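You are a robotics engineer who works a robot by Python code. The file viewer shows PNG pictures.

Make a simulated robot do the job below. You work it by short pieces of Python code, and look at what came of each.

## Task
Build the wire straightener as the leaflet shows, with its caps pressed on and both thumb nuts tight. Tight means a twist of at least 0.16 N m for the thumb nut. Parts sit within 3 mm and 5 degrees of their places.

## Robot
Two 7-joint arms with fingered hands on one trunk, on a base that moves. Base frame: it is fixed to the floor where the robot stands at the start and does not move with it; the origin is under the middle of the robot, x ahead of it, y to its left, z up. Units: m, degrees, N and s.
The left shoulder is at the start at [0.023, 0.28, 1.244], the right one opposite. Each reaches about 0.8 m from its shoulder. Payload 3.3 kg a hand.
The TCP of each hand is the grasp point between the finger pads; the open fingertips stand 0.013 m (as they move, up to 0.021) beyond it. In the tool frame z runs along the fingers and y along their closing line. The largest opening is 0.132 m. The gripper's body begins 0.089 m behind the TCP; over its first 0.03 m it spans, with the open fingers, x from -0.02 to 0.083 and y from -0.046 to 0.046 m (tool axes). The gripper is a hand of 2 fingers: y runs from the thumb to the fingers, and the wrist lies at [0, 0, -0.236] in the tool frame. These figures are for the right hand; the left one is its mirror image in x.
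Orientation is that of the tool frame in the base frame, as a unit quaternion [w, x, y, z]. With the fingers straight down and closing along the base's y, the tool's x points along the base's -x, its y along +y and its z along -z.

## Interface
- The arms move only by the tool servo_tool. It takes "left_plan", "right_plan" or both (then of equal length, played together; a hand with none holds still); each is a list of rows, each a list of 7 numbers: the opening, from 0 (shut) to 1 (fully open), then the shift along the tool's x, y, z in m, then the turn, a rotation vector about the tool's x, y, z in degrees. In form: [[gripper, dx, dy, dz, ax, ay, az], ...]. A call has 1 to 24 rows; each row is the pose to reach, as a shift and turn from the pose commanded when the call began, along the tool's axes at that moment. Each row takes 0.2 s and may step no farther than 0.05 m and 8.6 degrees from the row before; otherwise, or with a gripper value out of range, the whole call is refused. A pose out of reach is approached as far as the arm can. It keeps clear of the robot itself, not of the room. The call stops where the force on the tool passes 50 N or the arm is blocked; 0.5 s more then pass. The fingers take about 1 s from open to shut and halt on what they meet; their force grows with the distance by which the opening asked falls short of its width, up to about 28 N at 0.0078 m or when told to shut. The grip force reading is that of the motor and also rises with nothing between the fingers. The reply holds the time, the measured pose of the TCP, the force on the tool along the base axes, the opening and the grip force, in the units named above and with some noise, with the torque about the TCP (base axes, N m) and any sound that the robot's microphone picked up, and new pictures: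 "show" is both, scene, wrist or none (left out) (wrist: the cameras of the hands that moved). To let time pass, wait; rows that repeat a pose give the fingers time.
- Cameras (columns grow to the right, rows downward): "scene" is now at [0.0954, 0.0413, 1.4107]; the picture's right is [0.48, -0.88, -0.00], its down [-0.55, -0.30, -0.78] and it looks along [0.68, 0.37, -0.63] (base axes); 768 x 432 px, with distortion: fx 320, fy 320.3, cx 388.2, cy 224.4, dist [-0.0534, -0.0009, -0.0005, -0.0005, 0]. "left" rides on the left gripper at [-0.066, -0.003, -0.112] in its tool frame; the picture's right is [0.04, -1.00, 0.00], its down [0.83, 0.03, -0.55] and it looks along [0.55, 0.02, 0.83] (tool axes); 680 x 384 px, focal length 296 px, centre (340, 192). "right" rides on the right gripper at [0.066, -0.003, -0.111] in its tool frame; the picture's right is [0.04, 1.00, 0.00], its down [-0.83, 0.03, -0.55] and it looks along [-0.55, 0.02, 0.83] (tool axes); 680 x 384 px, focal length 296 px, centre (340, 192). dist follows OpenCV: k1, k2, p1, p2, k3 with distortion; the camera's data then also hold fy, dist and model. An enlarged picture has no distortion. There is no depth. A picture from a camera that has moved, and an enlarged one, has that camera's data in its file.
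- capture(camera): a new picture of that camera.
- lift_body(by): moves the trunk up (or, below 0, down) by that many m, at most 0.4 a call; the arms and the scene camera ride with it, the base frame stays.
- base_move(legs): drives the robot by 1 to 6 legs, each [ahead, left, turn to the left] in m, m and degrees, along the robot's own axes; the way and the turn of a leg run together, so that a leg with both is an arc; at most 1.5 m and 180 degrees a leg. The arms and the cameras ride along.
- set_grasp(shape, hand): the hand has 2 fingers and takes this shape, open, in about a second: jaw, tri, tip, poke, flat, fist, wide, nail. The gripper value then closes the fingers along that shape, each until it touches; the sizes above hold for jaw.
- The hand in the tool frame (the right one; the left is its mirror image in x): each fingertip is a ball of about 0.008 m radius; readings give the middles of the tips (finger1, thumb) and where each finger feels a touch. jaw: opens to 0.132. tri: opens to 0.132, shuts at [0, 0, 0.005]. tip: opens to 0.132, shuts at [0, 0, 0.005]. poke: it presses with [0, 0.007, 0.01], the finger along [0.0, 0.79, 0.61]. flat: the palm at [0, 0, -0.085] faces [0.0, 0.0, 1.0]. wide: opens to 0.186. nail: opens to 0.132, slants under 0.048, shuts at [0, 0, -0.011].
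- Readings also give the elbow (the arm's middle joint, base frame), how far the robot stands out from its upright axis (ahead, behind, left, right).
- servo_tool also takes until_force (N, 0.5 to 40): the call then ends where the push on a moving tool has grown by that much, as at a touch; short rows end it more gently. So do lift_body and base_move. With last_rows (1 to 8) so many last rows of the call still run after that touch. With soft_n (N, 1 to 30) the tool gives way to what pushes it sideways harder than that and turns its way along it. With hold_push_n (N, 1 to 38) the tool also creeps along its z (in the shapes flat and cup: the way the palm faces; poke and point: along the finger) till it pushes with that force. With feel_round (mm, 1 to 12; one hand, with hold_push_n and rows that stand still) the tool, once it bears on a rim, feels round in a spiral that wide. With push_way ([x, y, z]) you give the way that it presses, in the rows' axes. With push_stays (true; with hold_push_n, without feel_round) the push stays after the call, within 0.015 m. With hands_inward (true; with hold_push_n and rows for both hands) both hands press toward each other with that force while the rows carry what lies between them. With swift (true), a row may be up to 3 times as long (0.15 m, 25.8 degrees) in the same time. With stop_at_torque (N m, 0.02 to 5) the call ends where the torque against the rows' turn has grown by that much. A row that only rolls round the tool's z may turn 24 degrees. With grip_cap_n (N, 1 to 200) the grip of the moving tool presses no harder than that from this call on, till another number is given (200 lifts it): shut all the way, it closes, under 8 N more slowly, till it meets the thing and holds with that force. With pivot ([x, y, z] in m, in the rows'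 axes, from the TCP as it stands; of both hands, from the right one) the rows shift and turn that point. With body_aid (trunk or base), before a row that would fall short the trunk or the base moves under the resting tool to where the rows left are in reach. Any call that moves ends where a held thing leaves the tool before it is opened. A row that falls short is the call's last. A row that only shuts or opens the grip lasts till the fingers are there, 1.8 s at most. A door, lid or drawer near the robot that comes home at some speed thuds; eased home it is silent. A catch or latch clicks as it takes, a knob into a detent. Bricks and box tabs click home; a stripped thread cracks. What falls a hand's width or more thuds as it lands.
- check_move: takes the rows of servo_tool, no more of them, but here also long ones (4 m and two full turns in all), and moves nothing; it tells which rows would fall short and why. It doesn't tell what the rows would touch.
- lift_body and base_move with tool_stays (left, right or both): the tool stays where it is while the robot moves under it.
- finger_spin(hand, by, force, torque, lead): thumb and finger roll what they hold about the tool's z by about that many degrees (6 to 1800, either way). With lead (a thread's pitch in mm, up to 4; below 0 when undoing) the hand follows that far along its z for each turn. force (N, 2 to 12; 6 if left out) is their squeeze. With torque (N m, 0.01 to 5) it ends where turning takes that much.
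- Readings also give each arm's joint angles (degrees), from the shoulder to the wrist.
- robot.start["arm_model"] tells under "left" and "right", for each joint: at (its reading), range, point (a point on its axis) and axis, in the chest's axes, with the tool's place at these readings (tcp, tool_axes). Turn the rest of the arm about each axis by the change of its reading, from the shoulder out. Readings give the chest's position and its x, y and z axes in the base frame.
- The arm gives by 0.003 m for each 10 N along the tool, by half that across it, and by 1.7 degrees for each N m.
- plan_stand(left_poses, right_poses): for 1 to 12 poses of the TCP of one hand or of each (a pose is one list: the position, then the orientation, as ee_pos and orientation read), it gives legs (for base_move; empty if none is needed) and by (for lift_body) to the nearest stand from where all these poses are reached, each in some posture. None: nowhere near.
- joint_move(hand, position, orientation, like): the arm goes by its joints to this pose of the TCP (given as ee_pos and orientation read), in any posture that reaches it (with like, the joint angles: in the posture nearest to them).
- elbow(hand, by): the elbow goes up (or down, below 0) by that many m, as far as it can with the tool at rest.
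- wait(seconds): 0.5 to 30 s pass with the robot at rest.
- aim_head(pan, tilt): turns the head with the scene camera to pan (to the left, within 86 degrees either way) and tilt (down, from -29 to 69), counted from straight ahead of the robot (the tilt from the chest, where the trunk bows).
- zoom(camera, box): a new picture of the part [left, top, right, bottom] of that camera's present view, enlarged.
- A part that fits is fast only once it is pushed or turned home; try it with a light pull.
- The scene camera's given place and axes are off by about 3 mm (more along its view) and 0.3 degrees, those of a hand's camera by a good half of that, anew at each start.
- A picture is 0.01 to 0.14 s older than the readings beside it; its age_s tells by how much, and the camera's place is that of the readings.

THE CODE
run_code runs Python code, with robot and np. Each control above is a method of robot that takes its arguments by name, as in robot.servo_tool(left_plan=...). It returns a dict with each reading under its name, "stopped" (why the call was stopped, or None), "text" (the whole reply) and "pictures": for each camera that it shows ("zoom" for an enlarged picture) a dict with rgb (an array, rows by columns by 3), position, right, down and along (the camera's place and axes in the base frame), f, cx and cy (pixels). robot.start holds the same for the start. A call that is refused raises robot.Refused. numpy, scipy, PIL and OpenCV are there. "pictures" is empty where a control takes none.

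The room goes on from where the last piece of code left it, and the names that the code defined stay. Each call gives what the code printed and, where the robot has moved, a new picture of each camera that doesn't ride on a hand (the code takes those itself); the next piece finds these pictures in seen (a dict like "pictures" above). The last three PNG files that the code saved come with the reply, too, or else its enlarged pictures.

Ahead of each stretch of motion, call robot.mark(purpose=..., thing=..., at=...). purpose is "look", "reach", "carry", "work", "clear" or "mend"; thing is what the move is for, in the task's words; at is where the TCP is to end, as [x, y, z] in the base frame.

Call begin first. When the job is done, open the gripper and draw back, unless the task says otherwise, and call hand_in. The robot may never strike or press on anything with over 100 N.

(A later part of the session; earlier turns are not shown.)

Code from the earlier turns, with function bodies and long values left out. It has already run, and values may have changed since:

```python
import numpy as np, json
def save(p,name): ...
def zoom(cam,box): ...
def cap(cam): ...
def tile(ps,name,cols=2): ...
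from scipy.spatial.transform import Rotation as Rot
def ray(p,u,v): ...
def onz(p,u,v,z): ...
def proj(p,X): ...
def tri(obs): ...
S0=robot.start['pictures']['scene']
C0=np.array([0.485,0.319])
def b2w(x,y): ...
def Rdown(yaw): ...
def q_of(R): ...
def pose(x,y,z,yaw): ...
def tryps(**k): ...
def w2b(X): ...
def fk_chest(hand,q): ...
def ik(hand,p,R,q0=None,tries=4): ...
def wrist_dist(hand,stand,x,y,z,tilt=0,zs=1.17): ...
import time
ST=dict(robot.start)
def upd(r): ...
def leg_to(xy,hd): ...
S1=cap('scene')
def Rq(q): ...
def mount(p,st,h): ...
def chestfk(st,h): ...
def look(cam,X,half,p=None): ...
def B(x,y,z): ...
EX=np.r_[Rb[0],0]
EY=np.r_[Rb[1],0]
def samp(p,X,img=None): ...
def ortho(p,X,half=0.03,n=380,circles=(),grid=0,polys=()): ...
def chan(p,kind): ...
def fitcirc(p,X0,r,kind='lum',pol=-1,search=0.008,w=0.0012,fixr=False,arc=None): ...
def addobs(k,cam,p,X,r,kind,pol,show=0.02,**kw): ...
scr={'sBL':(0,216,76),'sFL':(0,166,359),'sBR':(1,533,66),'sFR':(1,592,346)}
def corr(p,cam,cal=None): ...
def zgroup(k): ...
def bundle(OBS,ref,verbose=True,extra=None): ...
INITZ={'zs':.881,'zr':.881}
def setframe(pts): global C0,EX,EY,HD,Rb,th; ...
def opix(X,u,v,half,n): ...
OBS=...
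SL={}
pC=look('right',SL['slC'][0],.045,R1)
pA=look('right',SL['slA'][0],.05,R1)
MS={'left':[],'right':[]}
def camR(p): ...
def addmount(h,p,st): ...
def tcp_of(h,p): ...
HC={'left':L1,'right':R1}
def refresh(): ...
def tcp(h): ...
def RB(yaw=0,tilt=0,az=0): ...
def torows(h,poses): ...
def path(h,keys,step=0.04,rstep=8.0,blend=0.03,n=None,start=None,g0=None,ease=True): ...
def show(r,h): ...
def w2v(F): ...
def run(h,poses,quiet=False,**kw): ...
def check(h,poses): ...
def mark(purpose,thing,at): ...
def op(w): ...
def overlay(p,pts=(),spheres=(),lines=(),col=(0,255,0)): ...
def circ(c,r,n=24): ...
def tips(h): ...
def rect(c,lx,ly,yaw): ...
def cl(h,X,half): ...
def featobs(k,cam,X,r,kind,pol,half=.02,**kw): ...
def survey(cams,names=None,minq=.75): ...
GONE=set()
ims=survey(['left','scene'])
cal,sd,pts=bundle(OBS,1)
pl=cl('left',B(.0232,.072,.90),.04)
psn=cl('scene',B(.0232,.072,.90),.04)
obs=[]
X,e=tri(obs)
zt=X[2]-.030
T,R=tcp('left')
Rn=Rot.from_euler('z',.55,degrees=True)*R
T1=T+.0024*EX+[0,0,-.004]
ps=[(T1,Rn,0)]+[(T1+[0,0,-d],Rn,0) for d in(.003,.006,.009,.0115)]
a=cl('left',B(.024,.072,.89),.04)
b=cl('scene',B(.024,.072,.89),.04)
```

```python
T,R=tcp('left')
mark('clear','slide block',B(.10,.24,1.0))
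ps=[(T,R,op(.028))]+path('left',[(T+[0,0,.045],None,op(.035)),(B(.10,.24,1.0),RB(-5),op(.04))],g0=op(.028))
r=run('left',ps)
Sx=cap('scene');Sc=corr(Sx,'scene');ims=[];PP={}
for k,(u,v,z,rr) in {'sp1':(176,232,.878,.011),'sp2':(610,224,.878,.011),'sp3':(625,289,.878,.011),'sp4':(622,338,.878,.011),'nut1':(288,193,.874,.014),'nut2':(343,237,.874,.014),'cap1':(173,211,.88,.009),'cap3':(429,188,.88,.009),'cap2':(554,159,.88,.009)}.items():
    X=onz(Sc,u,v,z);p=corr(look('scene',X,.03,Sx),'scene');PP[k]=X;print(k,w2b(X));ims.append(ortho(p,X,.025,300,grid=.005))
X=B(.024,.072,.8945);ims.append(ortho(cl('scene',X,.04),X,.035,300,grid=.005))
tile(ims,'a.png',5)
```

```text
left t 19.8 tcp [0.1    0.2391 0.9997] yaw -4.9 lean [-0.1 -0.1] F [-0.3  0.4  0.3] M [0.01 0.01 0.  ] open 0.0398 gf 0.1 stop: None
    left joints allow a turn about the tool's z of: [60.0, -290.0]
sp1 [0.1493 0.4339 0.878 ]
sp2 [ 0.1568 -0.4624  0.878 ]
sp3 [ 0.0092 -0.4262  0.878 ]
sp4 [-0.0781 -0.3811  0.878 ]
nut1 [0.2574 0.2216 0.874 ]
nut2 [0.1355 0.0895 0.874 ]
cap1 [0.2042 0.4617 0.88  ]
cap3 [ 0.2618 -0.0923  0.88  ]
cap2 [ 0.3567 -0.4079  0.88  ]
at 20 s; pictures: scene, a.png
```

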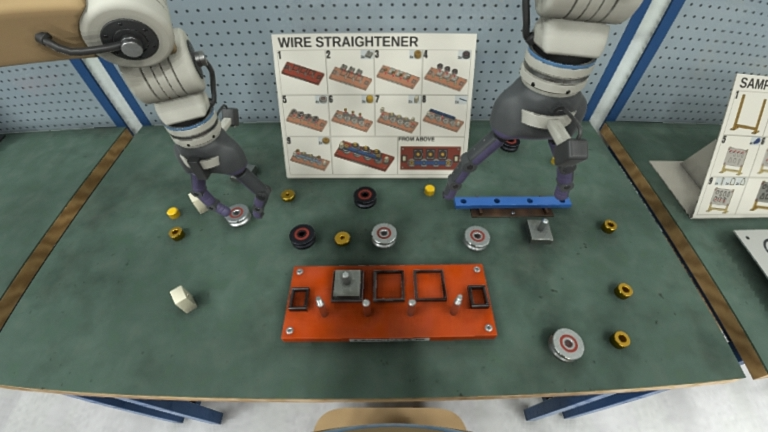

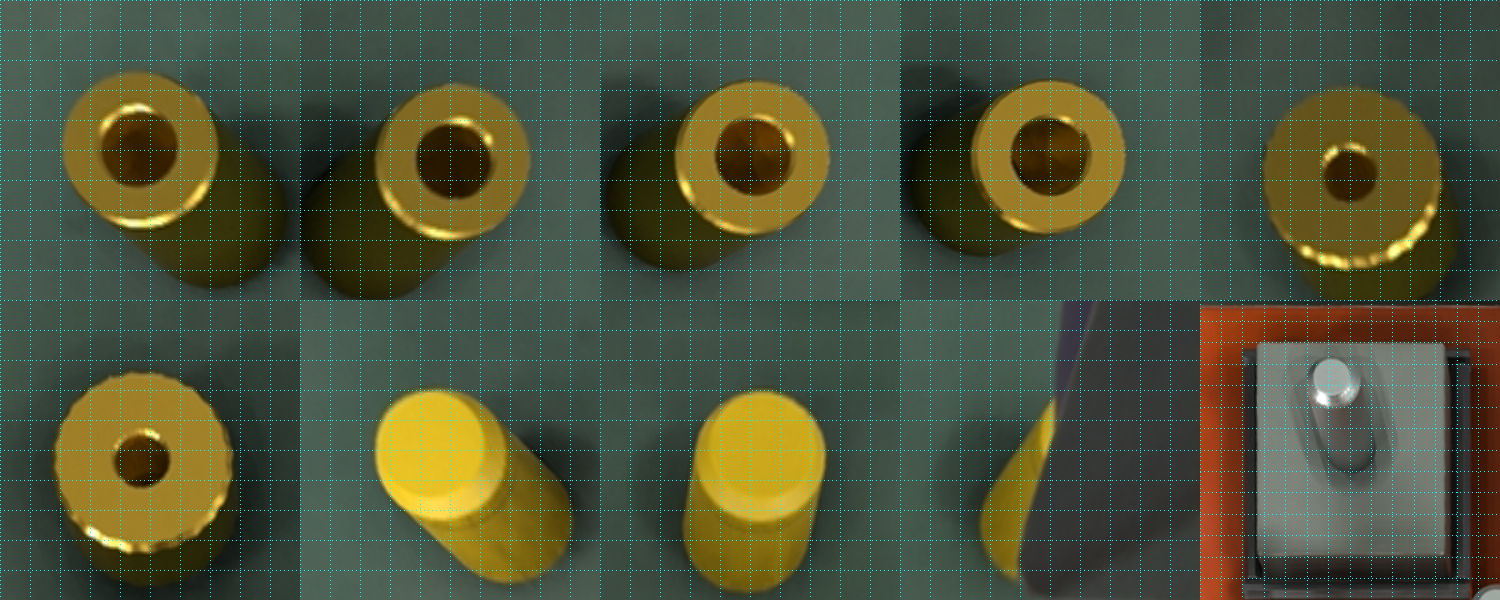

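```python
ps_=corr(SL['slC'][1],'scene');c2,r2,q2=fitcirc(ps_,B(.146,-.3087,.908),.004,'lum',0,search=.003,w=.0008);print(w2b(c2),r2,q2)
OBS.append(['slCpin','scene',SL['slC'][1],proj(ps_,c2)[0],1]);INITZ['slCpin']=.908
pc=corr(pC,'right');c3,r3,q3=fitcirc(pc,B(.146,-.3087,.908),.004,'lum',0,search=.003,w=.0008);print(w2b(c3),r3,q3)
OBS.append(['slCpin','right',pC,proj(pc,c3)[0],1])
Gc=(c2+c3)/2
ps=path('right',[(Gc+[0,0,.06],RB(-4.5),op(.045)),(Gc+[0,0,.018],None,op(.036))])
r=check('right',ps+[(Gc+[0,0,-.007],RB(-4.5),.2)])
if 'every row' in r['text']:
    mark('reach','slide block',Gc+[0,0,-.007])
    r=run('right',ps)
    o,c,rr,q,im=featobs('slCpin','right',Gc,.004,'lum',0,search=.003,w=.0008);print(w2b(c),rr,q)
    OBS.append(o);ims=survey(['right'])
    a=cl('right',tcp('right')[0]-[0,0,.012],.03)
    tile([overlay(a,pts=circ(c,rr),spheres=[(t,.008) for t in tips('right')]),ortho(a,np.r_[Gc[:2],.878],.035,490,grid=.005)],'a.png')
```

```text
[ 0.1449 -0.308   0.908 ] 0.004193940899743461 0.6944444444444444
[ 0.1453 -0.3085  0.908 ] 0.0040756351038898995 0.75
9 rows: every row is in reach
right fingertips at the last pose, as now bent (base frame): [[0.758, 0.265, 0.896], [0.853, 0.152, 0.896]]
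right t 22.6 tcp [ 0.1442 -0.3088  0.9261] yaw -4.3 lean [0.1 0.1] F [ 0.  -0.6  0. ] M [-0.01  0.02 -0.02] open 0.0351 gf 0.0 stop: None
    right joints allow a turn about the tool's z of: [130.0, -230.0]
[ 0.146  -0.3098  0.908 ] 0.0040350611074373675 0.8194444444444444
sil4 right [ 0.6 -1.5] 14.33 1.0 ok
at 23 s; pictures: scene, a.png
```

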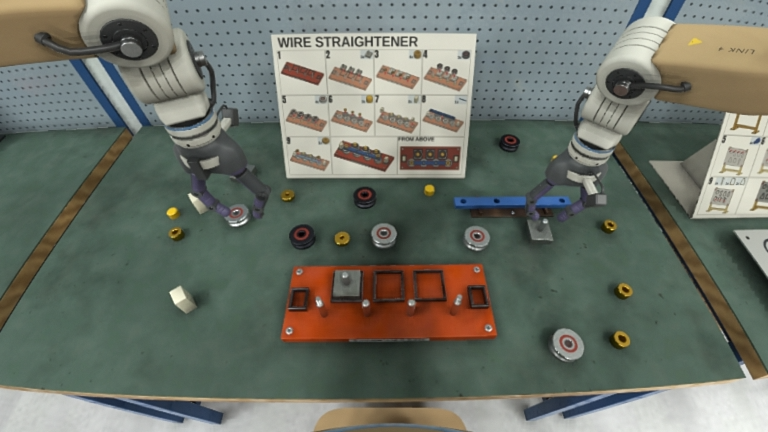

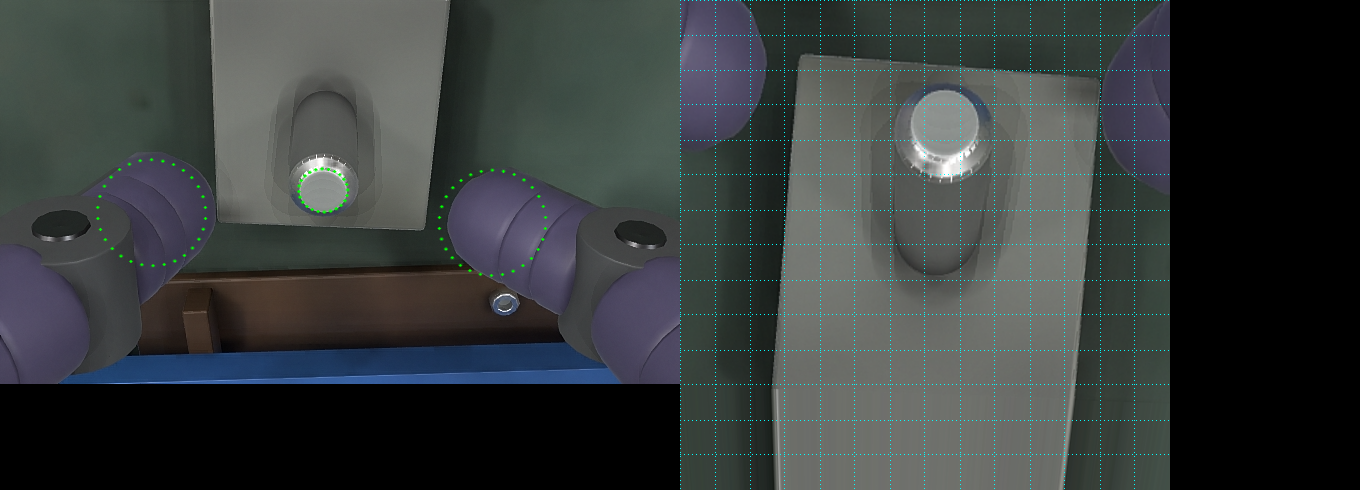

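```python
def mountinfo():
    for h in MS:
        t=np.array([m[0] for m in MS[h]]);Rm=Rot.concatenate([m[1] for m in MS[h]]).mean()
        print(h,len(t),'cam in tool',-Rm.inv().apply(t.mean(0))*1e3,'sd',t.std(0)*1e3,Rm.inv().apply([1,0,0]),Rm.inv().apply([0,0,1]))
mountinfo();print(ST['right_fingertips'])
cal,sd,pts=bundle(OBS,1);CAL=cal;setframe(pts)
a=cl('right',tcp('right')[0]-[0,0,.012],.03)
ps_=cl('scene',tcp('right')[0],.03)
tile([overlay(a,spheres=[(t,.008) for t in tips('right')]),overlay(ps_,spheres=[(t,.008) for t in tips('right')]),overlay(cl('scene',tcp('left')[0],.03),spheres=[(t,.008) for t in tips('left')]),overlay(cl('left',tcp('left')[0],.03),spheres=[(t,.008) for t in tips('left')])],'a.png')
```

```text
left 8 cam in tool [ -66.1844   -3.0671 -111.8286] sd [0.9676 0.3033 0.5484] [ 0.0404 -0.9992 -0.001 ] [0.5529 0.0215 0.833 ]
right 8 cam in tool [  66.536    -2.1466 -110.8706] sd [0.3853 0.4217 1.0196] [ 0.0408  0.9992 -0.    ] [-0.5523  0.0225  0.8333]
[[0.0005, 0.025, 0.0052], [0.0001, -0.0266, 0.0054]]
scene [-3.2  0.6  0.8  0.8 -5.3 -0.8] +- [0.8 0.8 1.  1.3 1.  0.9]
left [ 0.4  0.6 -1.1  2.5  1.1  2.3] +- [0.7 0.6 0.9 1.2 0.9 1.1]
right [ 1.8 -0.3 -2.9  0.5 -1.9  0.6] +- [0.8 0.8 1.  0.9 1.  1. ]
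{1: array([0., 0., 0.])}
P1 [-0.0263  0.1074  0.9425]
P2 [-0.0262  0.0354  0.9254]
P3 [-0.0262 -0.0366  0.9252]
P4 [-0.0262 -0.1087  0.9421]
blk1 [0.1398 0.1707 0.8811]
blk2 [0.2443 0.0486 0.8811]
blk3 [ 0.4316 -0.3202  0.8811]
sBL [0.0546 0.1615 0.8818]
sBR [ 0.0546 -0.1623  0.8818]
sFL [-0.0544  0.1613  0.8818]
sFR [-0.0542 -0.1624  0.8818]
sil1 [0.1967 0.3191 0.8811]
sil2 [0.1396 0.0073 0.8811]
sil3 [-0.0834 -0.2871  0.8811]
sil4 [ 0.1304 -0.177   0.8811]
slBpin [-0.0998  0.4495  0.9085]
slCpin [ 0.1468 -0.3102  0.9069]
rms 0.5085764329702354 []
at 23 s; pictures: a.png
```

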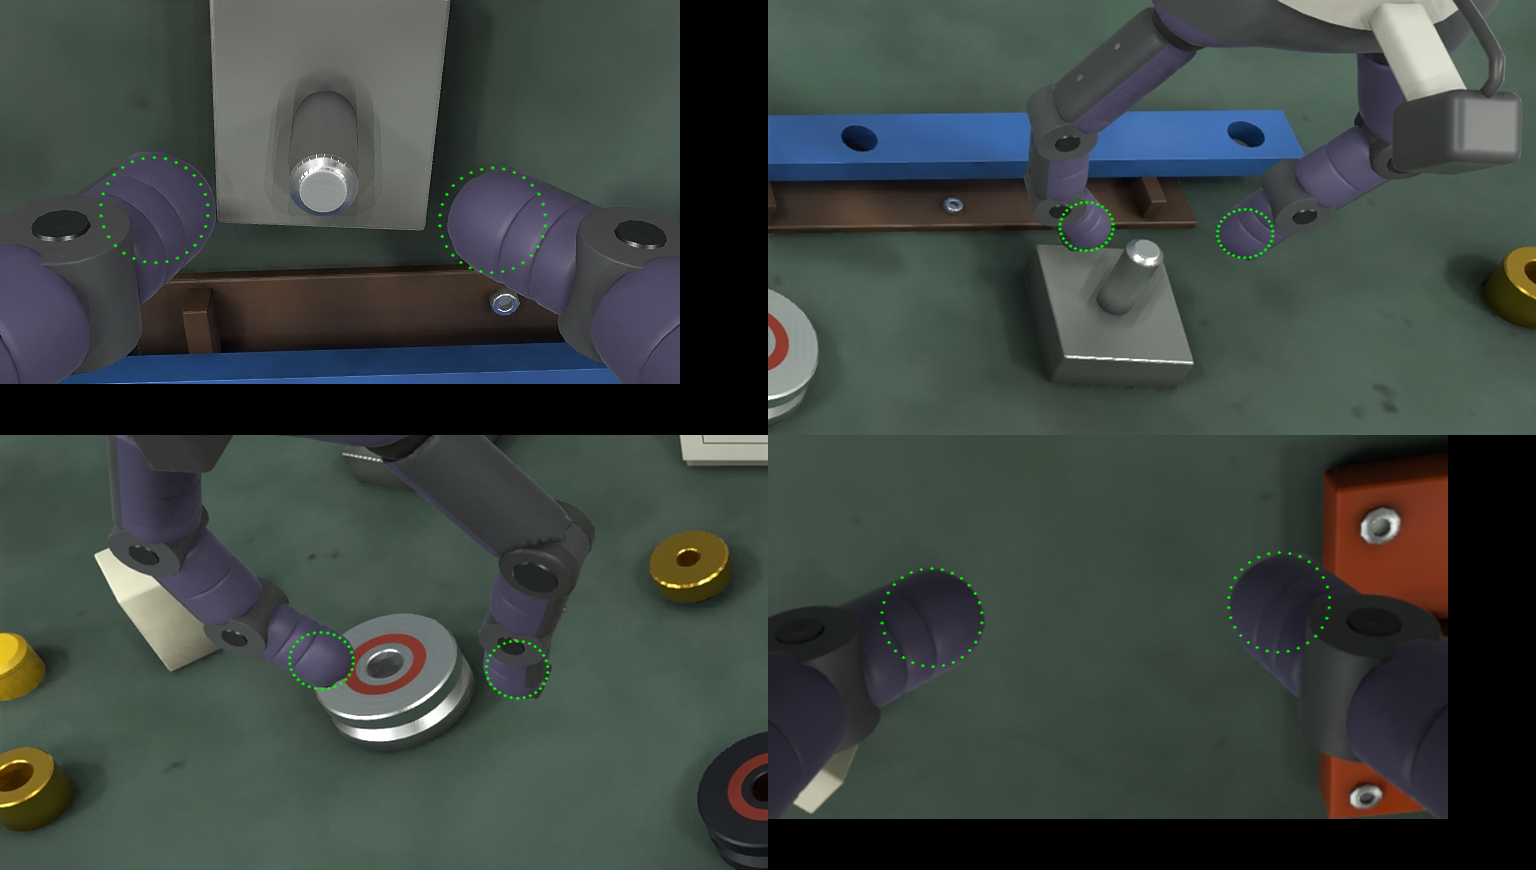

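```python
NOM={'left':np.array([-.066,-.003,-.112]),'right':np.array([.066,-.003,-.111])}
def tcp_of(h,p):
    Rc=camR(p);t=np.mean([m[0] for m in MS[h]],0);Rm=Rot.concatenate([m[1] for m in MS[h]]).mean()
    m=np.clip(-Rm.inv().apply(t),NOM[h]-.0004,NOM[h]+.0004);R=Rc*Rm
    return p['position']-R.apply(m),R
def zgroup(k):
    if k in scr: return 'zs'
    if k[:3] in('blk','sil'): return 'zr'
    if k.endswith('pin'): return 'zpin'
    if k in('P1','P4'): return 'zstud'
    if k in('P2','P3'): return 'zP'
    return k
INITZ.update(zpin=.908,zstud=.942,zP=.925)
cal,sd,pts=bundle(OBS,1,verbose=False);CAL=cal;setframe(pts);print(w2b(pts['slCpin']))
G=np.r_[pts['slCpin'][:2],.901]
ps=path('right',[(G,RB(-4.5),op(.024))],step=.015)+[(G,RB(-4.5),0.0)]
r=run('right',ps,grip_cap_n=20);print(r['right_fingertips'])
if .005<r['right_opening']<.013:
    p0=tcp('right')[0];tg=B(.024,-.072,.932)
    ps=[(p0+[0,0,.006],RB(-4.5),0),(p0+[0,0,.02],RB(-4.5),0)]
    ps+=path('right',[(B(.12,-.28,.958),None,0),(B(.035,-.10,.958),RB(0),0),(tg+[0,0,.015],None,0),(tg,None,0)],start=ps[-1][:2],step=.035,g0=0)
    c=check('right',ps)
    if 'every row' in c['text']:
        mark('carry','slide block',tg-[0,0,.014])
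        r=run('right',ps)
        ims=survey(['right'],names=list(scr)+['P1','P2','P3','P4','sil2','sil4','blk1'])
        cal,sd,pts=bundle(OBS,1);CAL=cal;setframe(pts)
```

```text
[ 0.1459 -0.3094  0.908 ]
right t 25.0 tcp [ 0.1442 -0.3098  0.9019] yaw -4.5 lean [0.  0.1] F [-0.4 -0.1 -0.7] M [-0.02 -0.04 -0.01] open 0.0098 gf 20.3 stop: None
    right_touch: [[-0.0018, 0.007, 0.0039], [-0.0009, -0.0046, 0.0046]] | right joints allow a turn about the tool's z of: [130.0, -230.0]
[[-0.0001, 0.0124, 0.0039], [-0.0003, -0.0093, 0.0036]]
12 rows: every row is in reach
right fingertips at the last pose, as now bent (base frame): [[0.547, 0.304, 0.926], [0.562, 0.289, 0.927]]
right t 28.6 tcp [ 0.0273 -0.0711  0.9301] yaw -0.3 lean [-0.2 -0.3] F [-0.2 -0.4 -0.6] M [-0.01 -0.04 -0.01] open 0.0093 gf 20.1 stop: None
    right_touch: [[-0.001, 0.0079, 0.004], [-0.0011, -0.0032, 0.0037]] | right joints allow a turn about the tool's z of: [80.0, -210.0]
P2 right [-0.2  0.1] 4.19 0.54 
P3 right [-0.2  0.3] 4.11 0.78 ok
P4 right [-0.   0.7] 2.96 1.0 ok
blk1 right [0.4 0.5] 14.66 1.0 ok
sBR right [0.3 0.1] 5.85 1.0 ok
sil2 right [0.5 0.4] 14.48 0.51 
sil4 right [2.8 2.3] 14.33 0.31 
scene [-3.7  1.2 -0.   2.2 -4.4 -0.9] +- [0.7 0.7 1.  1.2 0.8 0.8]
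left [ 0.4  1.  -1.2  2.1  1.   3. ] +- [0.6 0.6 0.9 1.2 0.9 0.9]
right [ 1.6 -0.3 -3.6  0.4 -2.1  0.9] +- [0.6 0.7 0.9 0.7 0.6 0.8]
{1: array([0., 0., 0.])}
P1 [-0.0267  0.1078  0.9427]
P2 [-0.0266  0.0357  0.9257]
P3 [-0.0267 -0.0362  0.9257]
P4 [-0.0267 -0.1082  0.9427]
blk1 [0.1396 0.1708 0.8818]
blk2 [0.244  0.0486 0.8818]
blk3 [ 0.4308 -0.3205  0.8818]
sBL [0.0545 0.1617 0.8823]
sBR [ 0.0542 -0.1621  0.8823]
sFL [-0.0547  0.1617  0.8823]
sFR [-0.0547 -0.162   0.8823]
sil1 [0.1965 0.3191 0.8818]
sil2 [0.1392 0.0074 0.8818]
sil3 [-0.0842 -0.2867  0.8818]
sil4 [ 0.1298 -0.177   0.8818]
slBpin [-0.0998  0.45    0.9084]
slCpin [ 0.1456 -0.3098  0.9084]
rms 0.5389060457304237 []
at 29 s; pictures: scene, 238_zoom.png, 239_zoom.png, 240_zoom.png
```

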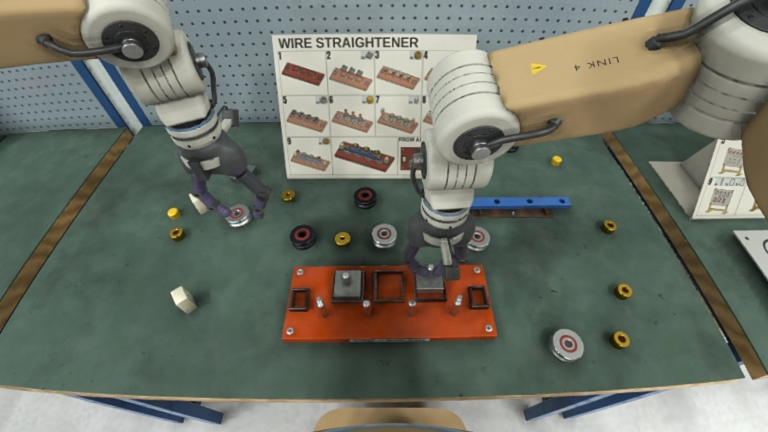

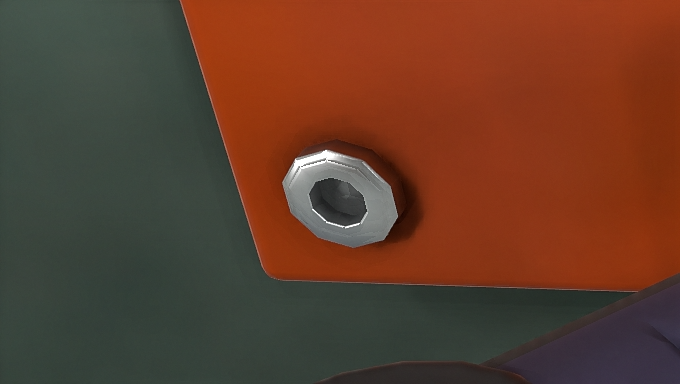

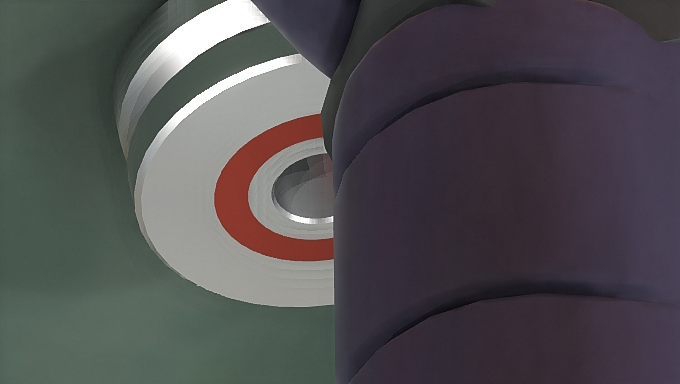

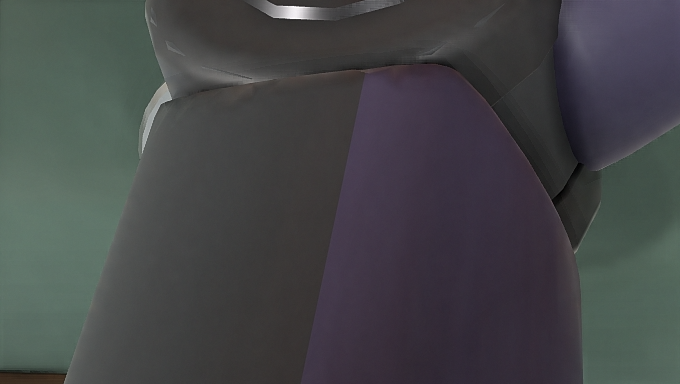

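```python
def blockview(h,y):
    T=tcp(h)[0];print(w2b(T));c0=B(.024,y,.90)
    pl=cl(h,c0,.045);psn=cl('scene',c0,.04);obs=[]
    for p in(pl,psn):
        c,r,q=fitcirc(p,T+[0,0,.007],.004,'lum',0,search=.004,w=.0008);obs.append((p,*proj(p,c)[0]));print(w2b(c),r,q)
    X,e=tri(obs);print('pin top',w2b(X),e);zt=X[2]-.030
    tile([ortho(p,B(.024,y,z),.035,490,grid=.005) for z in(zt,.887) for p in(pl,psn)],'a.png');return X
X=blockview('right',-.072)
```

```text
[ 0.0275 -0.0709  0.9301]
[ 0.0305 -0.0689  0.9371] 0.004003561572946504 0.8333333333333334
[ 0.0303 -0.0691  0.9371] 0.004042547077794373 0.7361111111111112
pin top [ 0.0296 -0.069   0.9383] [0.0, 0.0]
at 29 s; pictures: a.png
```

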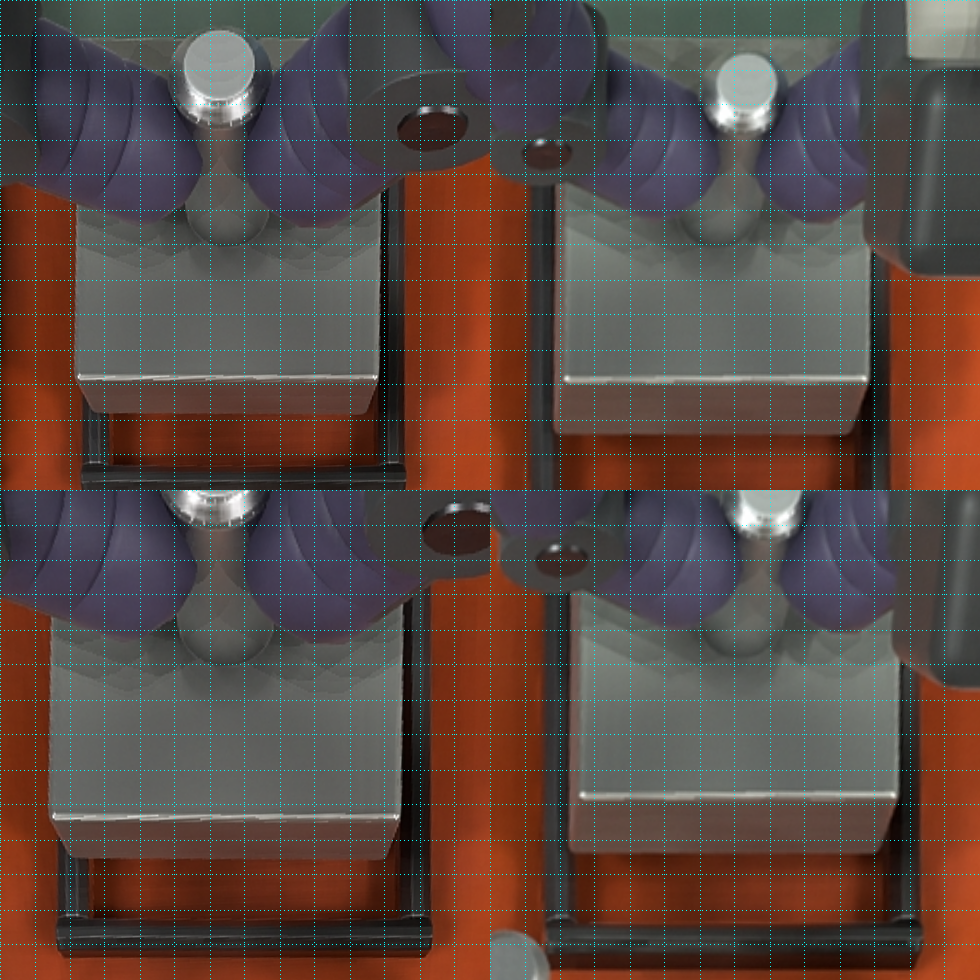

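```python
T,R=tcp('right');Rn=Rot.from_euler('z',.2,degrees=True)*R
T1=T-.0054*EX-.0024*EY+[0,0,-.003]
ps=[(T+(T1-T)*.8,Rn,0),(T1,Rn,0)]+[(T1+[0,0,-d],Rn,0) for d in(.003,.006,.009,.012)]
r=run('right',ps,until_force=4)
a=cl('right',B(.024,-.072,.89),.045);b=cl('scene',B(.024,-.072,.89),.04)
tile([a,b],'a.png')
```

```text
right t 30.3 tcp [ 0.0216 -0.0724  0.9231] yaw -0.2 lean [-0.3 -0.3] F [-1.3 -0.5 -1.1] M [-0.02  0.01  0.01] open 0.0093 gf 19.6 stop: stopped in row 6 (right hand): the force on the tool changed by as much as was asked; the commanded pose now lies on the row's line, as far along as the tool got
    right_touch: [[-0.0012, 0.0066, 0.0039], [-0.0015, -0.0034, 0.0037]] | right joints allow a turn about the tool's z of: [80.0, -220.0] | stopped in row 6 (right hand): the force on the tool changed by as much as was asked; the commanded pose now lies on the row's line, as far along as the tool got
at 30 s; pictures: scene, a.png
```

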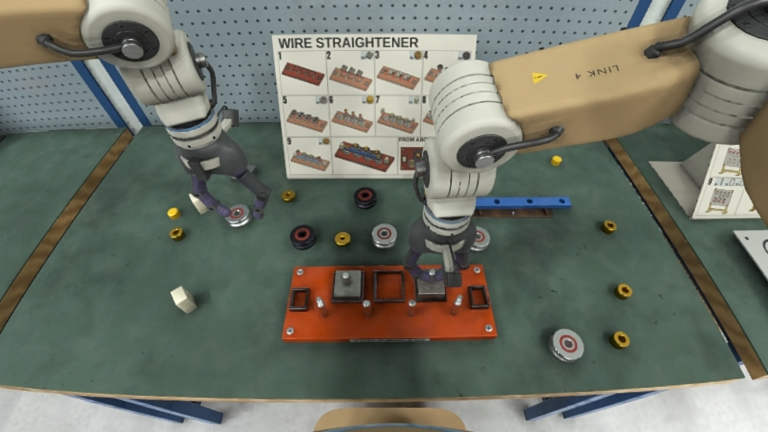

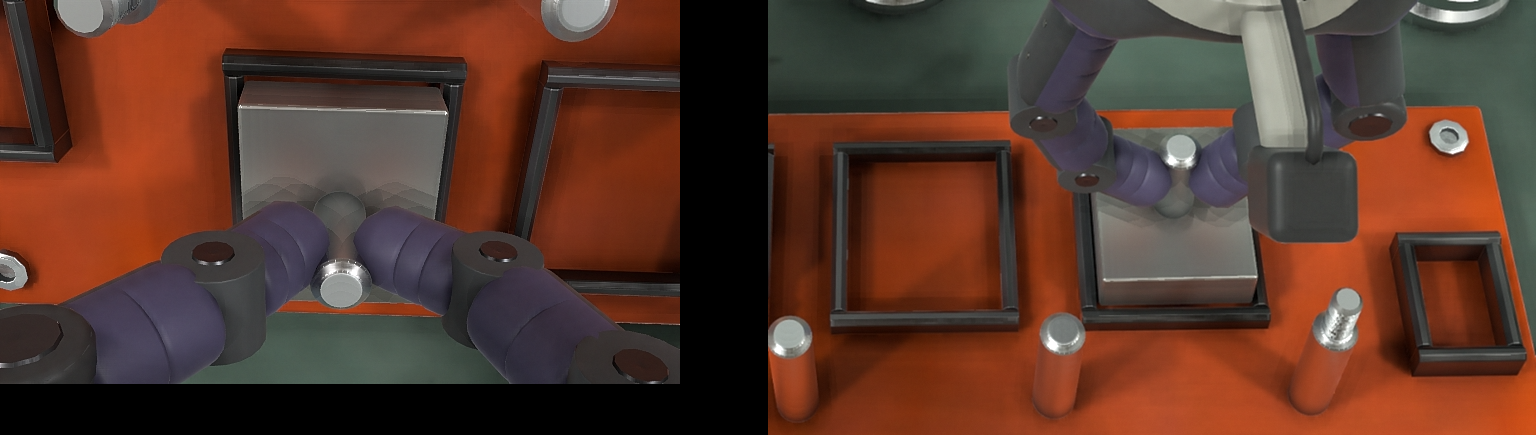

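```python
X=blockview('right',-.072)
```

```text
[ 0.0216 -0.0724  0.9231]
[ 0.0247 -0.0702  0.9301] 0.004006419605125528 0.8194444444444444
[ 0.025  -0.0716  0.9301] 0.004037185309825959 0.7222222222222222
pin top [ 0.0214 -0.0705  0.9358] [0.4, 0.4]
at 30 s; pictures: a.png
```

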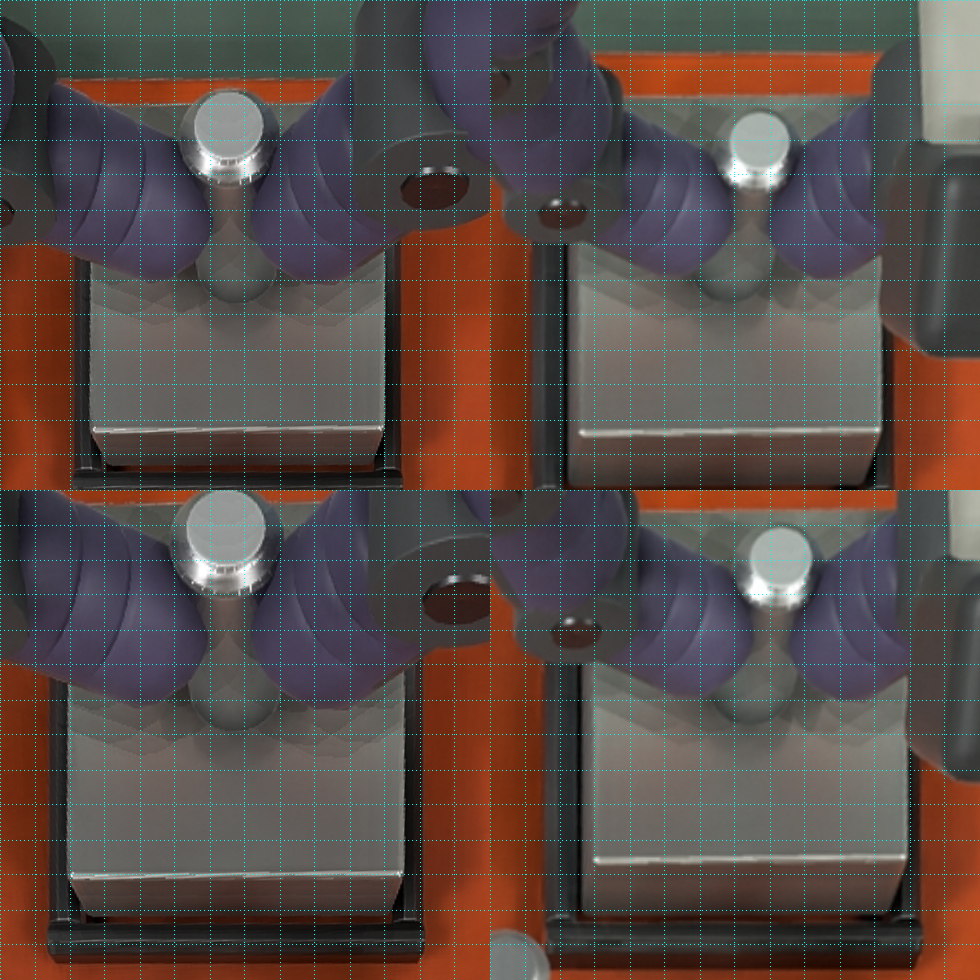

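```python
T,R=tcp('right');Rn=Rot.from_euler('z',-.4,degrees=True)*R
ps=[(T+[0,0,-d],Rn,0) for d in(.001,.003,.005,.007,.0085)]
r=run('right',ps,until_force=6)
X=blockview('right',-.072)
```

```text
right t 31.9 tcp [ 0.0214 -0.0739  0.9183] yaw -0.3 lean [-0.2 -0.2] F [-0.8 -0.3  1.2] M [0.03 0.03 0.01] open 0.0094 gf 20.2 stop: stopped in row 5 (right hand): the force on the tool changed by as much as was asked; the commanded pose now lies on the row's line, as far along as the tool got
    right_touch: [[-0.001, 0.0067, 0.0044], [-0.0008, -0.0039, 0.0026]] | right joints allow a turn about the tool's z of: [80.0, -220.0] | stopped in row 5 (right hand): the force on the tool changed by as much as was asked; the commanded pose now lies on the row's line, as far along as the tool got
[ 0.0214 -0.0739  0.9183]
[ 0.0245 -0.0719  0.9253] 0.004030392152363685 0.8472222222222222
[ 0.0245 -0.0725  0.9253] 0.004048296431884935 0.7222222222222222
pin top [ 0.023  -0.072   0.9278] [0.1, 0.1]
at 32 s; pictures: scene, a.png
```

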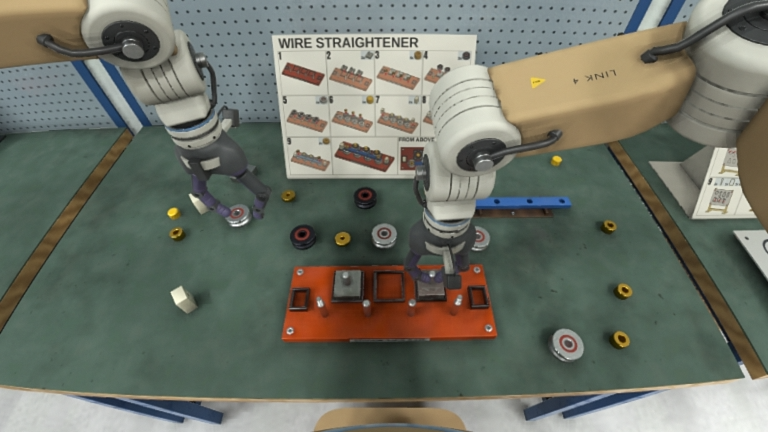

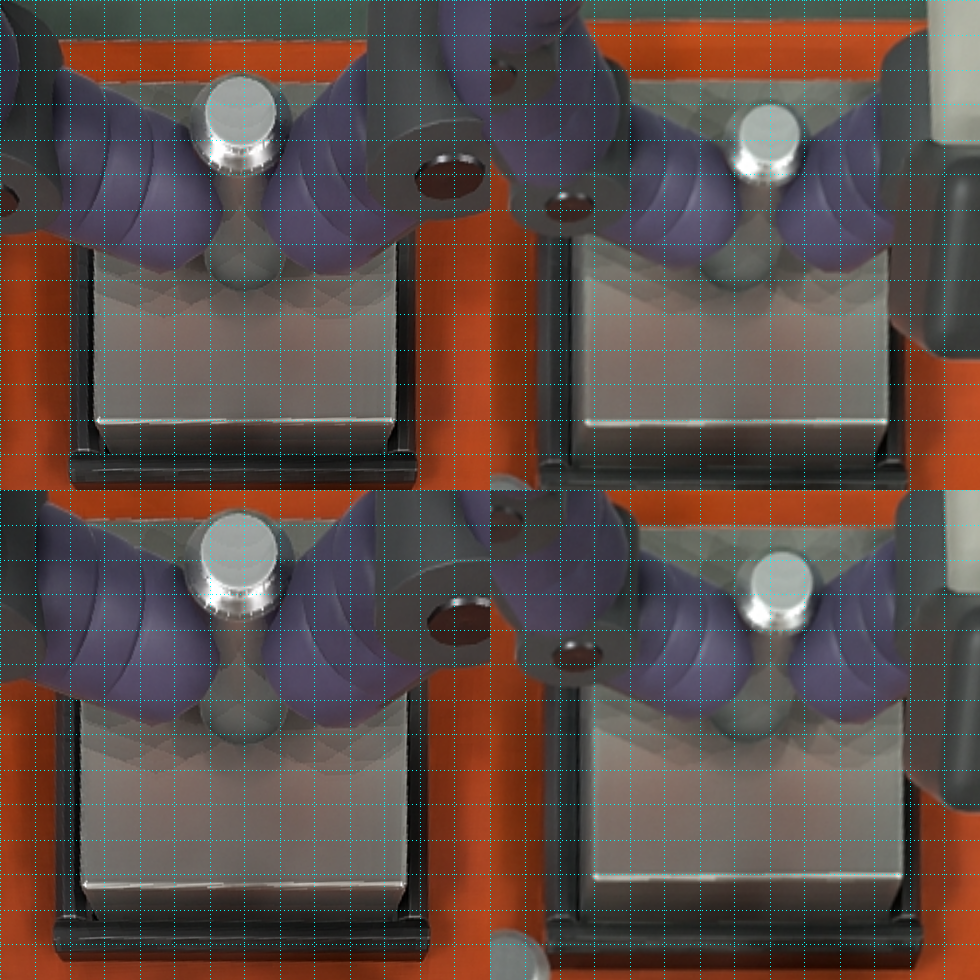

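```python
T,R=tcp('right')
mark('clear','slide block',B(.05,-.26,.99))
ps=[(T,R,op(.028))]+path('right',[(T+[0,0,.045],None,op(.035)),(B(.05,-.26,.99),RB(0),op(.04))],g0=op(.028))
r=run('right',ps)
def robot2w(x,y,z):
    a=np.radians(ST['robot x, y, heading'][2]);o=ST['robot x, y, heading'][:2]
    return np.array([o[0]+x*np.cos(a)-y*np.sin(a),o[1]+x*np.sin(a)+y*np.cos(a),z])
import re
def reach(h,X,R):
    try: t=robot.check_move(**{h+'_plan':torows(h,[(X,R,.3)])})['text']
    except Exception as e: return 'E'
    if 'every row' in t: return '.'
    if 'body' in t.split('short by')[0]: return 'B'
    if 'joint' in t.split('short by')[0]: return 'j'
    return 'x'
t0=time.time()
for z in(.875,.96):
    print('z',z,' y from 0.10 to -0.60 by 0.05')
    for x in(.52,.48,.44,.38,.32,.28,.24,.20,.16):
        print(x,''.join(reach('right',robot2w(x,y,z),RB(45)) for y in np.arange(.10,-.61,-.05)))
print(time.time()-t0)
```

```text
right t 35.1 tcp [ 0.0504 -0.2612  0.9887] yaw -0.3 lean [-0.1 -0.2] F [0.7 0.  0.1] M [-0.01  0.01  0.  ] open 0.0375 gf 0.0 stop: None
    right joints allow a turn about the tool's z of: [100.0, -250.0]
z 0.875  y from 0.10 to -0.60 by 0.05
0.52 BBBBj.......jjj
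0.48 BBBB.........jj
0.44 BBB............
0.38 BB.............
0.32 BB.............
0.28 BB.............
0.24 BB.............
0.2 BBB....jj......
0.16 BBBBBBjjjjj....
z 0.96  y from 0.10 to -0.60 by 0.05
0.52 BBBB........jjj
0.48 BBBB.........jj
0.44 BBB...........j
0.38 BB.............
0.32 BB.............
0.28 BB...........jj
0.24 BB.....jjj.jjjj
0.2 BB...jjjjjjjjjj
0.16 BBBBBjjjjjjjjjj
23.373054265975952
at 35 s; pictures: scene
```

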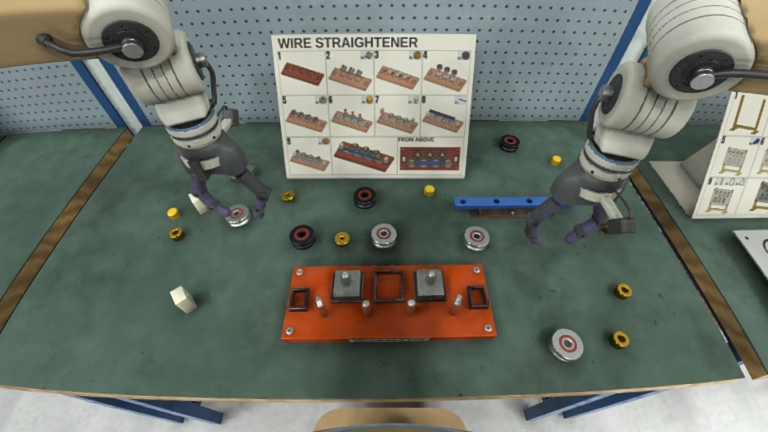

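```python
a0,a1=corr(S0,'scene'),corr(S1,'scene')
print('leaflet',[w2b(tri([(a0,*u),(a1,*v)])[0]) for u,v in(((258,214),(287,178)),((238,104),(272,34)))],w2b(onz(a1,466,177,.866)),'edge',w2b(onz(a1,388,398,.864)))
def stand(x,y,turn):
    leg=leg_to(b2w(x,y),HD+turn);r=upd(robot.base_move(legs=[leg]));refresh()
    s=r['robot x, y, heading'];print('stand',w2b(np.r_[s[:2],0])[:2],round(s[2]-HD,1),'t',r['clock'],r['stopped']);return r
ps_=corr(SL['slA'][1],'scene');c2,r2,q2=fitcirc(ps_,B(.3277,.343,.9084),.004,'lum',0,search=.003,w=.0008);print(w2b(c2),r2,q2)
pc=corr(pA,'right');c3,r3,q3=fitcirc(pc,B(.3277,.343,.9084),.004,'lum',0,search=.004,w=.0008);print(w2b(c3),r3,q3)
Gc=c2
mark('reach','slide block',Gc+[0,0,-.007])
r=stand(-.305,.03,-28)
if not r['stopped']:
    ps=path('left',[(B(.25,.325,.985),RB(-14.5),op(.04)),(Gc+[0,0,.05],None,None),(Gc+[0,0,.018],None,op(.036))])
    c=check('left',ps+[(Gc+[0,0,-.007],RB(-14.5),.2)])
```

```text
leaflet [array([0.3112, 0.2358, 0.8693]), array([0.4557, 0.23  , 1.1321])] [ 0.3106 -0.186   0.866 ] edge [-0.1528  0.0032  0.864 ]
[0.3238 0.341  0.9084] 0.0035423101066807887 0.5138888888888888
[0.3288 0.3419 0.9084] 0.003995074205296801 0.8194444444444444
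stand [-0.3034  0.0306] -27.9 t 36.8 None
12 rows: every row is in reach
left fingertips at the last pose, as now bent (base frame): [[0.464, 0.823, 0.896], [0.492, 0.775, 0.896]]
at 37 s; pictures: scene
```

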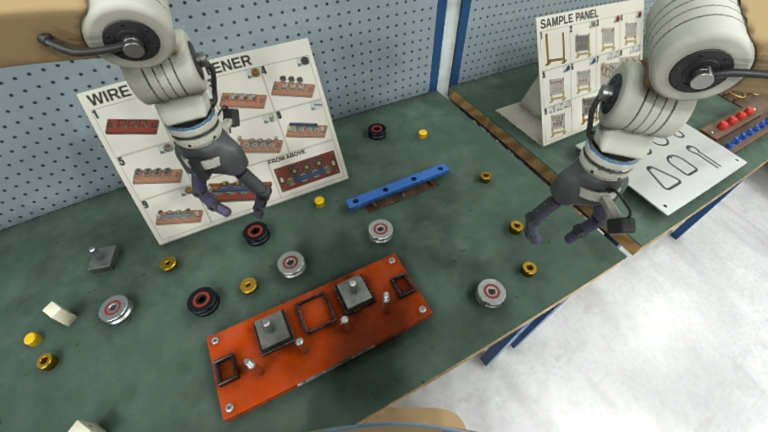

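```python
for o in OBS:
    pass
def survey(cams,names=None,minq=.75):
    ims=[]
    for cam in cams:
        base=HC[cam] if cam!='scene' else cap('scene');H,W=base['rgb'].shape[:2]
        for k,X in pts.items():
            if (names and k not in names) or k in GONE: continue
            if k[:3] in('blk','sil'): a=(.0145,'red',-1)
            elif zgroup(k)=='zs': a=(.0058,'red',1)
            elif k in('P2','P3','Q1','Q2','Q3'): a=(.004,'lum',0)
            elif k in('P1','P4'): a=(.003,'lum',0)
            else: continue
            d=(X-base['position'])@base['along']
            if d<0.03: continue
            uv=proj(base,X)[0];m=a[0]/d*base['f']*1.3
            if not(m<uv[0]<W-m and m<uv[1]<H-m): continue
            o,c,rr,q,im=featobs(k,cam,X,*a,search=.003,w=.0008 if k[0] in'PQ' else .0012)
            ok=q>=minq and abs(rr-a[0])<(.0003 if k[0] in'PQ' else .0007)
            if ok: OBS.append(o);ims.append(im);print(k,cam,(w2v(c-X)*1e3).round(1)[:2],end='; ')
    print();return ims
pts['Q1']=B(.024,.072,.925);pts['Q3']=B(.024,-.072,.925);INITZ['zQ']=.925
_zg=zgroup
def zgroup(k): return 'zQ' if k[0]=='Q' else _zg(k)
ims=survey(['scene','left','right'])
o,c,rr,q,im=featobs('slApin','scene',B(.3285,.342,.9084),.004,'lum',0,search=.002,w=.0008);print(w2b(c),rr,q);OBS.append(o);ims.append(im)
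OBS.append(['slApin','right',pA,proj(pc,c3)[0],1])
cal,sd,pts=bundle(OBS,1);CAL=cal;setframe(pts)
tile(ims,'b.png',8)
Sx=cap('scene');Sc=corr(Sx,'scene');ims=[]
for k,X in {'cap2':onz(Sc,423,132,.88),'cap1':PP['cap1'],'cap3':PP['cap3'],'g1':onz(Sc,52,310,.904),'slA':np.r_[pts['slApin'][:2],.878]}.items():
    PP[k]=X;print(k,w2b(X));ims.append(ortho(cl('scene',X,.04),X,.035,350,grid=.005))
X=B(.005,.357,.904);ims.append(ortho(cl('left',X,.04),X,.035,350,grid=.005))
tile(ims,'a.png',4)
```

```text
P1 scene [ 0.5 -0.5]; P2 scene [ 0.4 -0.4]; P4 scene [ 0.5 -0.4]; blk1 scene [ 0.5 -0.4]; blk2 scene [ 0.5 -0.3]; sBL scene [ 0.4 -0.4]; sBR scene [ 0.6 -0.5]; sFL scene [ 0.5 -0.4]; sFR scene [ 0.6 -0.4]; sil1 scene [ 0.4 -0.6]; sil2 scene [ 0.7 -0.4]; sil3 scene [ 0.5 -0.5]; sil4 scene [ 0.5 -0.4]; Q1 scene [ 0.9 -0.3]; Q3 scene [ 0.7 -1. ]; P1 left [-0.6  0.1]; P4 left [-0.5 -0.6]; blk2 left [-0.3  0.1]; sBL left [-0.3  0.2]; sBR left [-0.1 -0.7]; sFL left [-0.5  0.3]; sil1 left [-0.4  0. ]; sil2 left [-0.2 -0.1]; sBR right [ 2.2 -0.8]; sil3 right [ 1.1 -1.3]; sil4 right [ 2.5 -0.7]; 
[0.3294 0.3426 0.9084] 0.0040458322505701845 0.7777777777777778
code16:38: RuntimeWarning: invalid value encountered in sqrt
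  cov=np.linalg.inv(s.jac.T@s.jac);sg=np.sqrt(np.diag(cov))
scene [-3.4  2.1  0.7  1.3 -4.  -2.5] +- [0.4 0.5 0.8 0.8 0.6 0.5]
left [0.9 0.6 0.7 3.4 1.4 2.2] +- [0.3 0.5 0.8 0.8 0.6 0.5]
right [ 0.9 -1.6 -2.6 -0.  -1.4 -0.9] +- [0.3 0.5 0.7 0.6 0.5 0.6]
{1: array([0., 0., 0.])}
P1 [-0.0271  0.1074  0.941 ]
P2 [-0.0269  0.0353  0.9238]
P3 [-0.0269 -0.0366  0.9238]
P4 [-0.0269 -0.1087  0.941 ]
Q1 [0.0512 0.0808 0.8705]
Q3 [ 0.0513 -0.0802  0.8705]
blk1 [0.1387 0.1705 0.8802]
blk2 [0.2432 0.0486 0.8802]
blk3 [ 0.4314 -0.3202  0.8802]
sBL [0.0538 0.1614 0.8805]
sBR [ 0.0543 -0.1627  0.8805]
sFL [-0.0552  0.1612  0.8805]
sFR [-0.0547 -0.1627  0.8805]
sil1 [0.1952 0.3186 0.8802]
sil2 [0.1387 0.0072 0.8802]
sil3 [-0.0839 -0.2879  0.8802]
sil4 [ 0.1297 -0.1773  0.8802]
slApin [0.3281 0.3426 0.9063]
slBpin [-0.1008  0.4497  0.9063]
slCpin [ 0.1461 -0.3104  0.9063]
rms 1.0211497429880891 [('blk1', 'scene', 1, array([-1.3, -2.1])), ('sil3', 'right', 1, array([-3.1,  2. ])), ('sil4', 'right', 1, array([-3.2,  1.5])), ('sFR', 'right', 1, array([-2.8,  2.1])), ('sBR', 'right', 1, array([-3. ,  1.6])), ('sil4', 'right', 1, array([0.4, 2.3])), ('sBR', 'right', 1, array([ 0.5, -6.1])), ('sil3', 'right', 1, array([ 1.4, -2.1])), ('sil4', 'right', 1, array([ 0.7, -6.5]))]
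cap2 [ 0.3608 -0.4199  0.88  ]
cap1 [0.2056 0.4626 0.88  ]
cap3 [ 0.2622 -0.0915  0.88  ]
g1 [0.2219 0.4067 0.904 ]
slA [0.329  0.3428 0.878 ]
at 37 s; pictures: b.png, a.png
```

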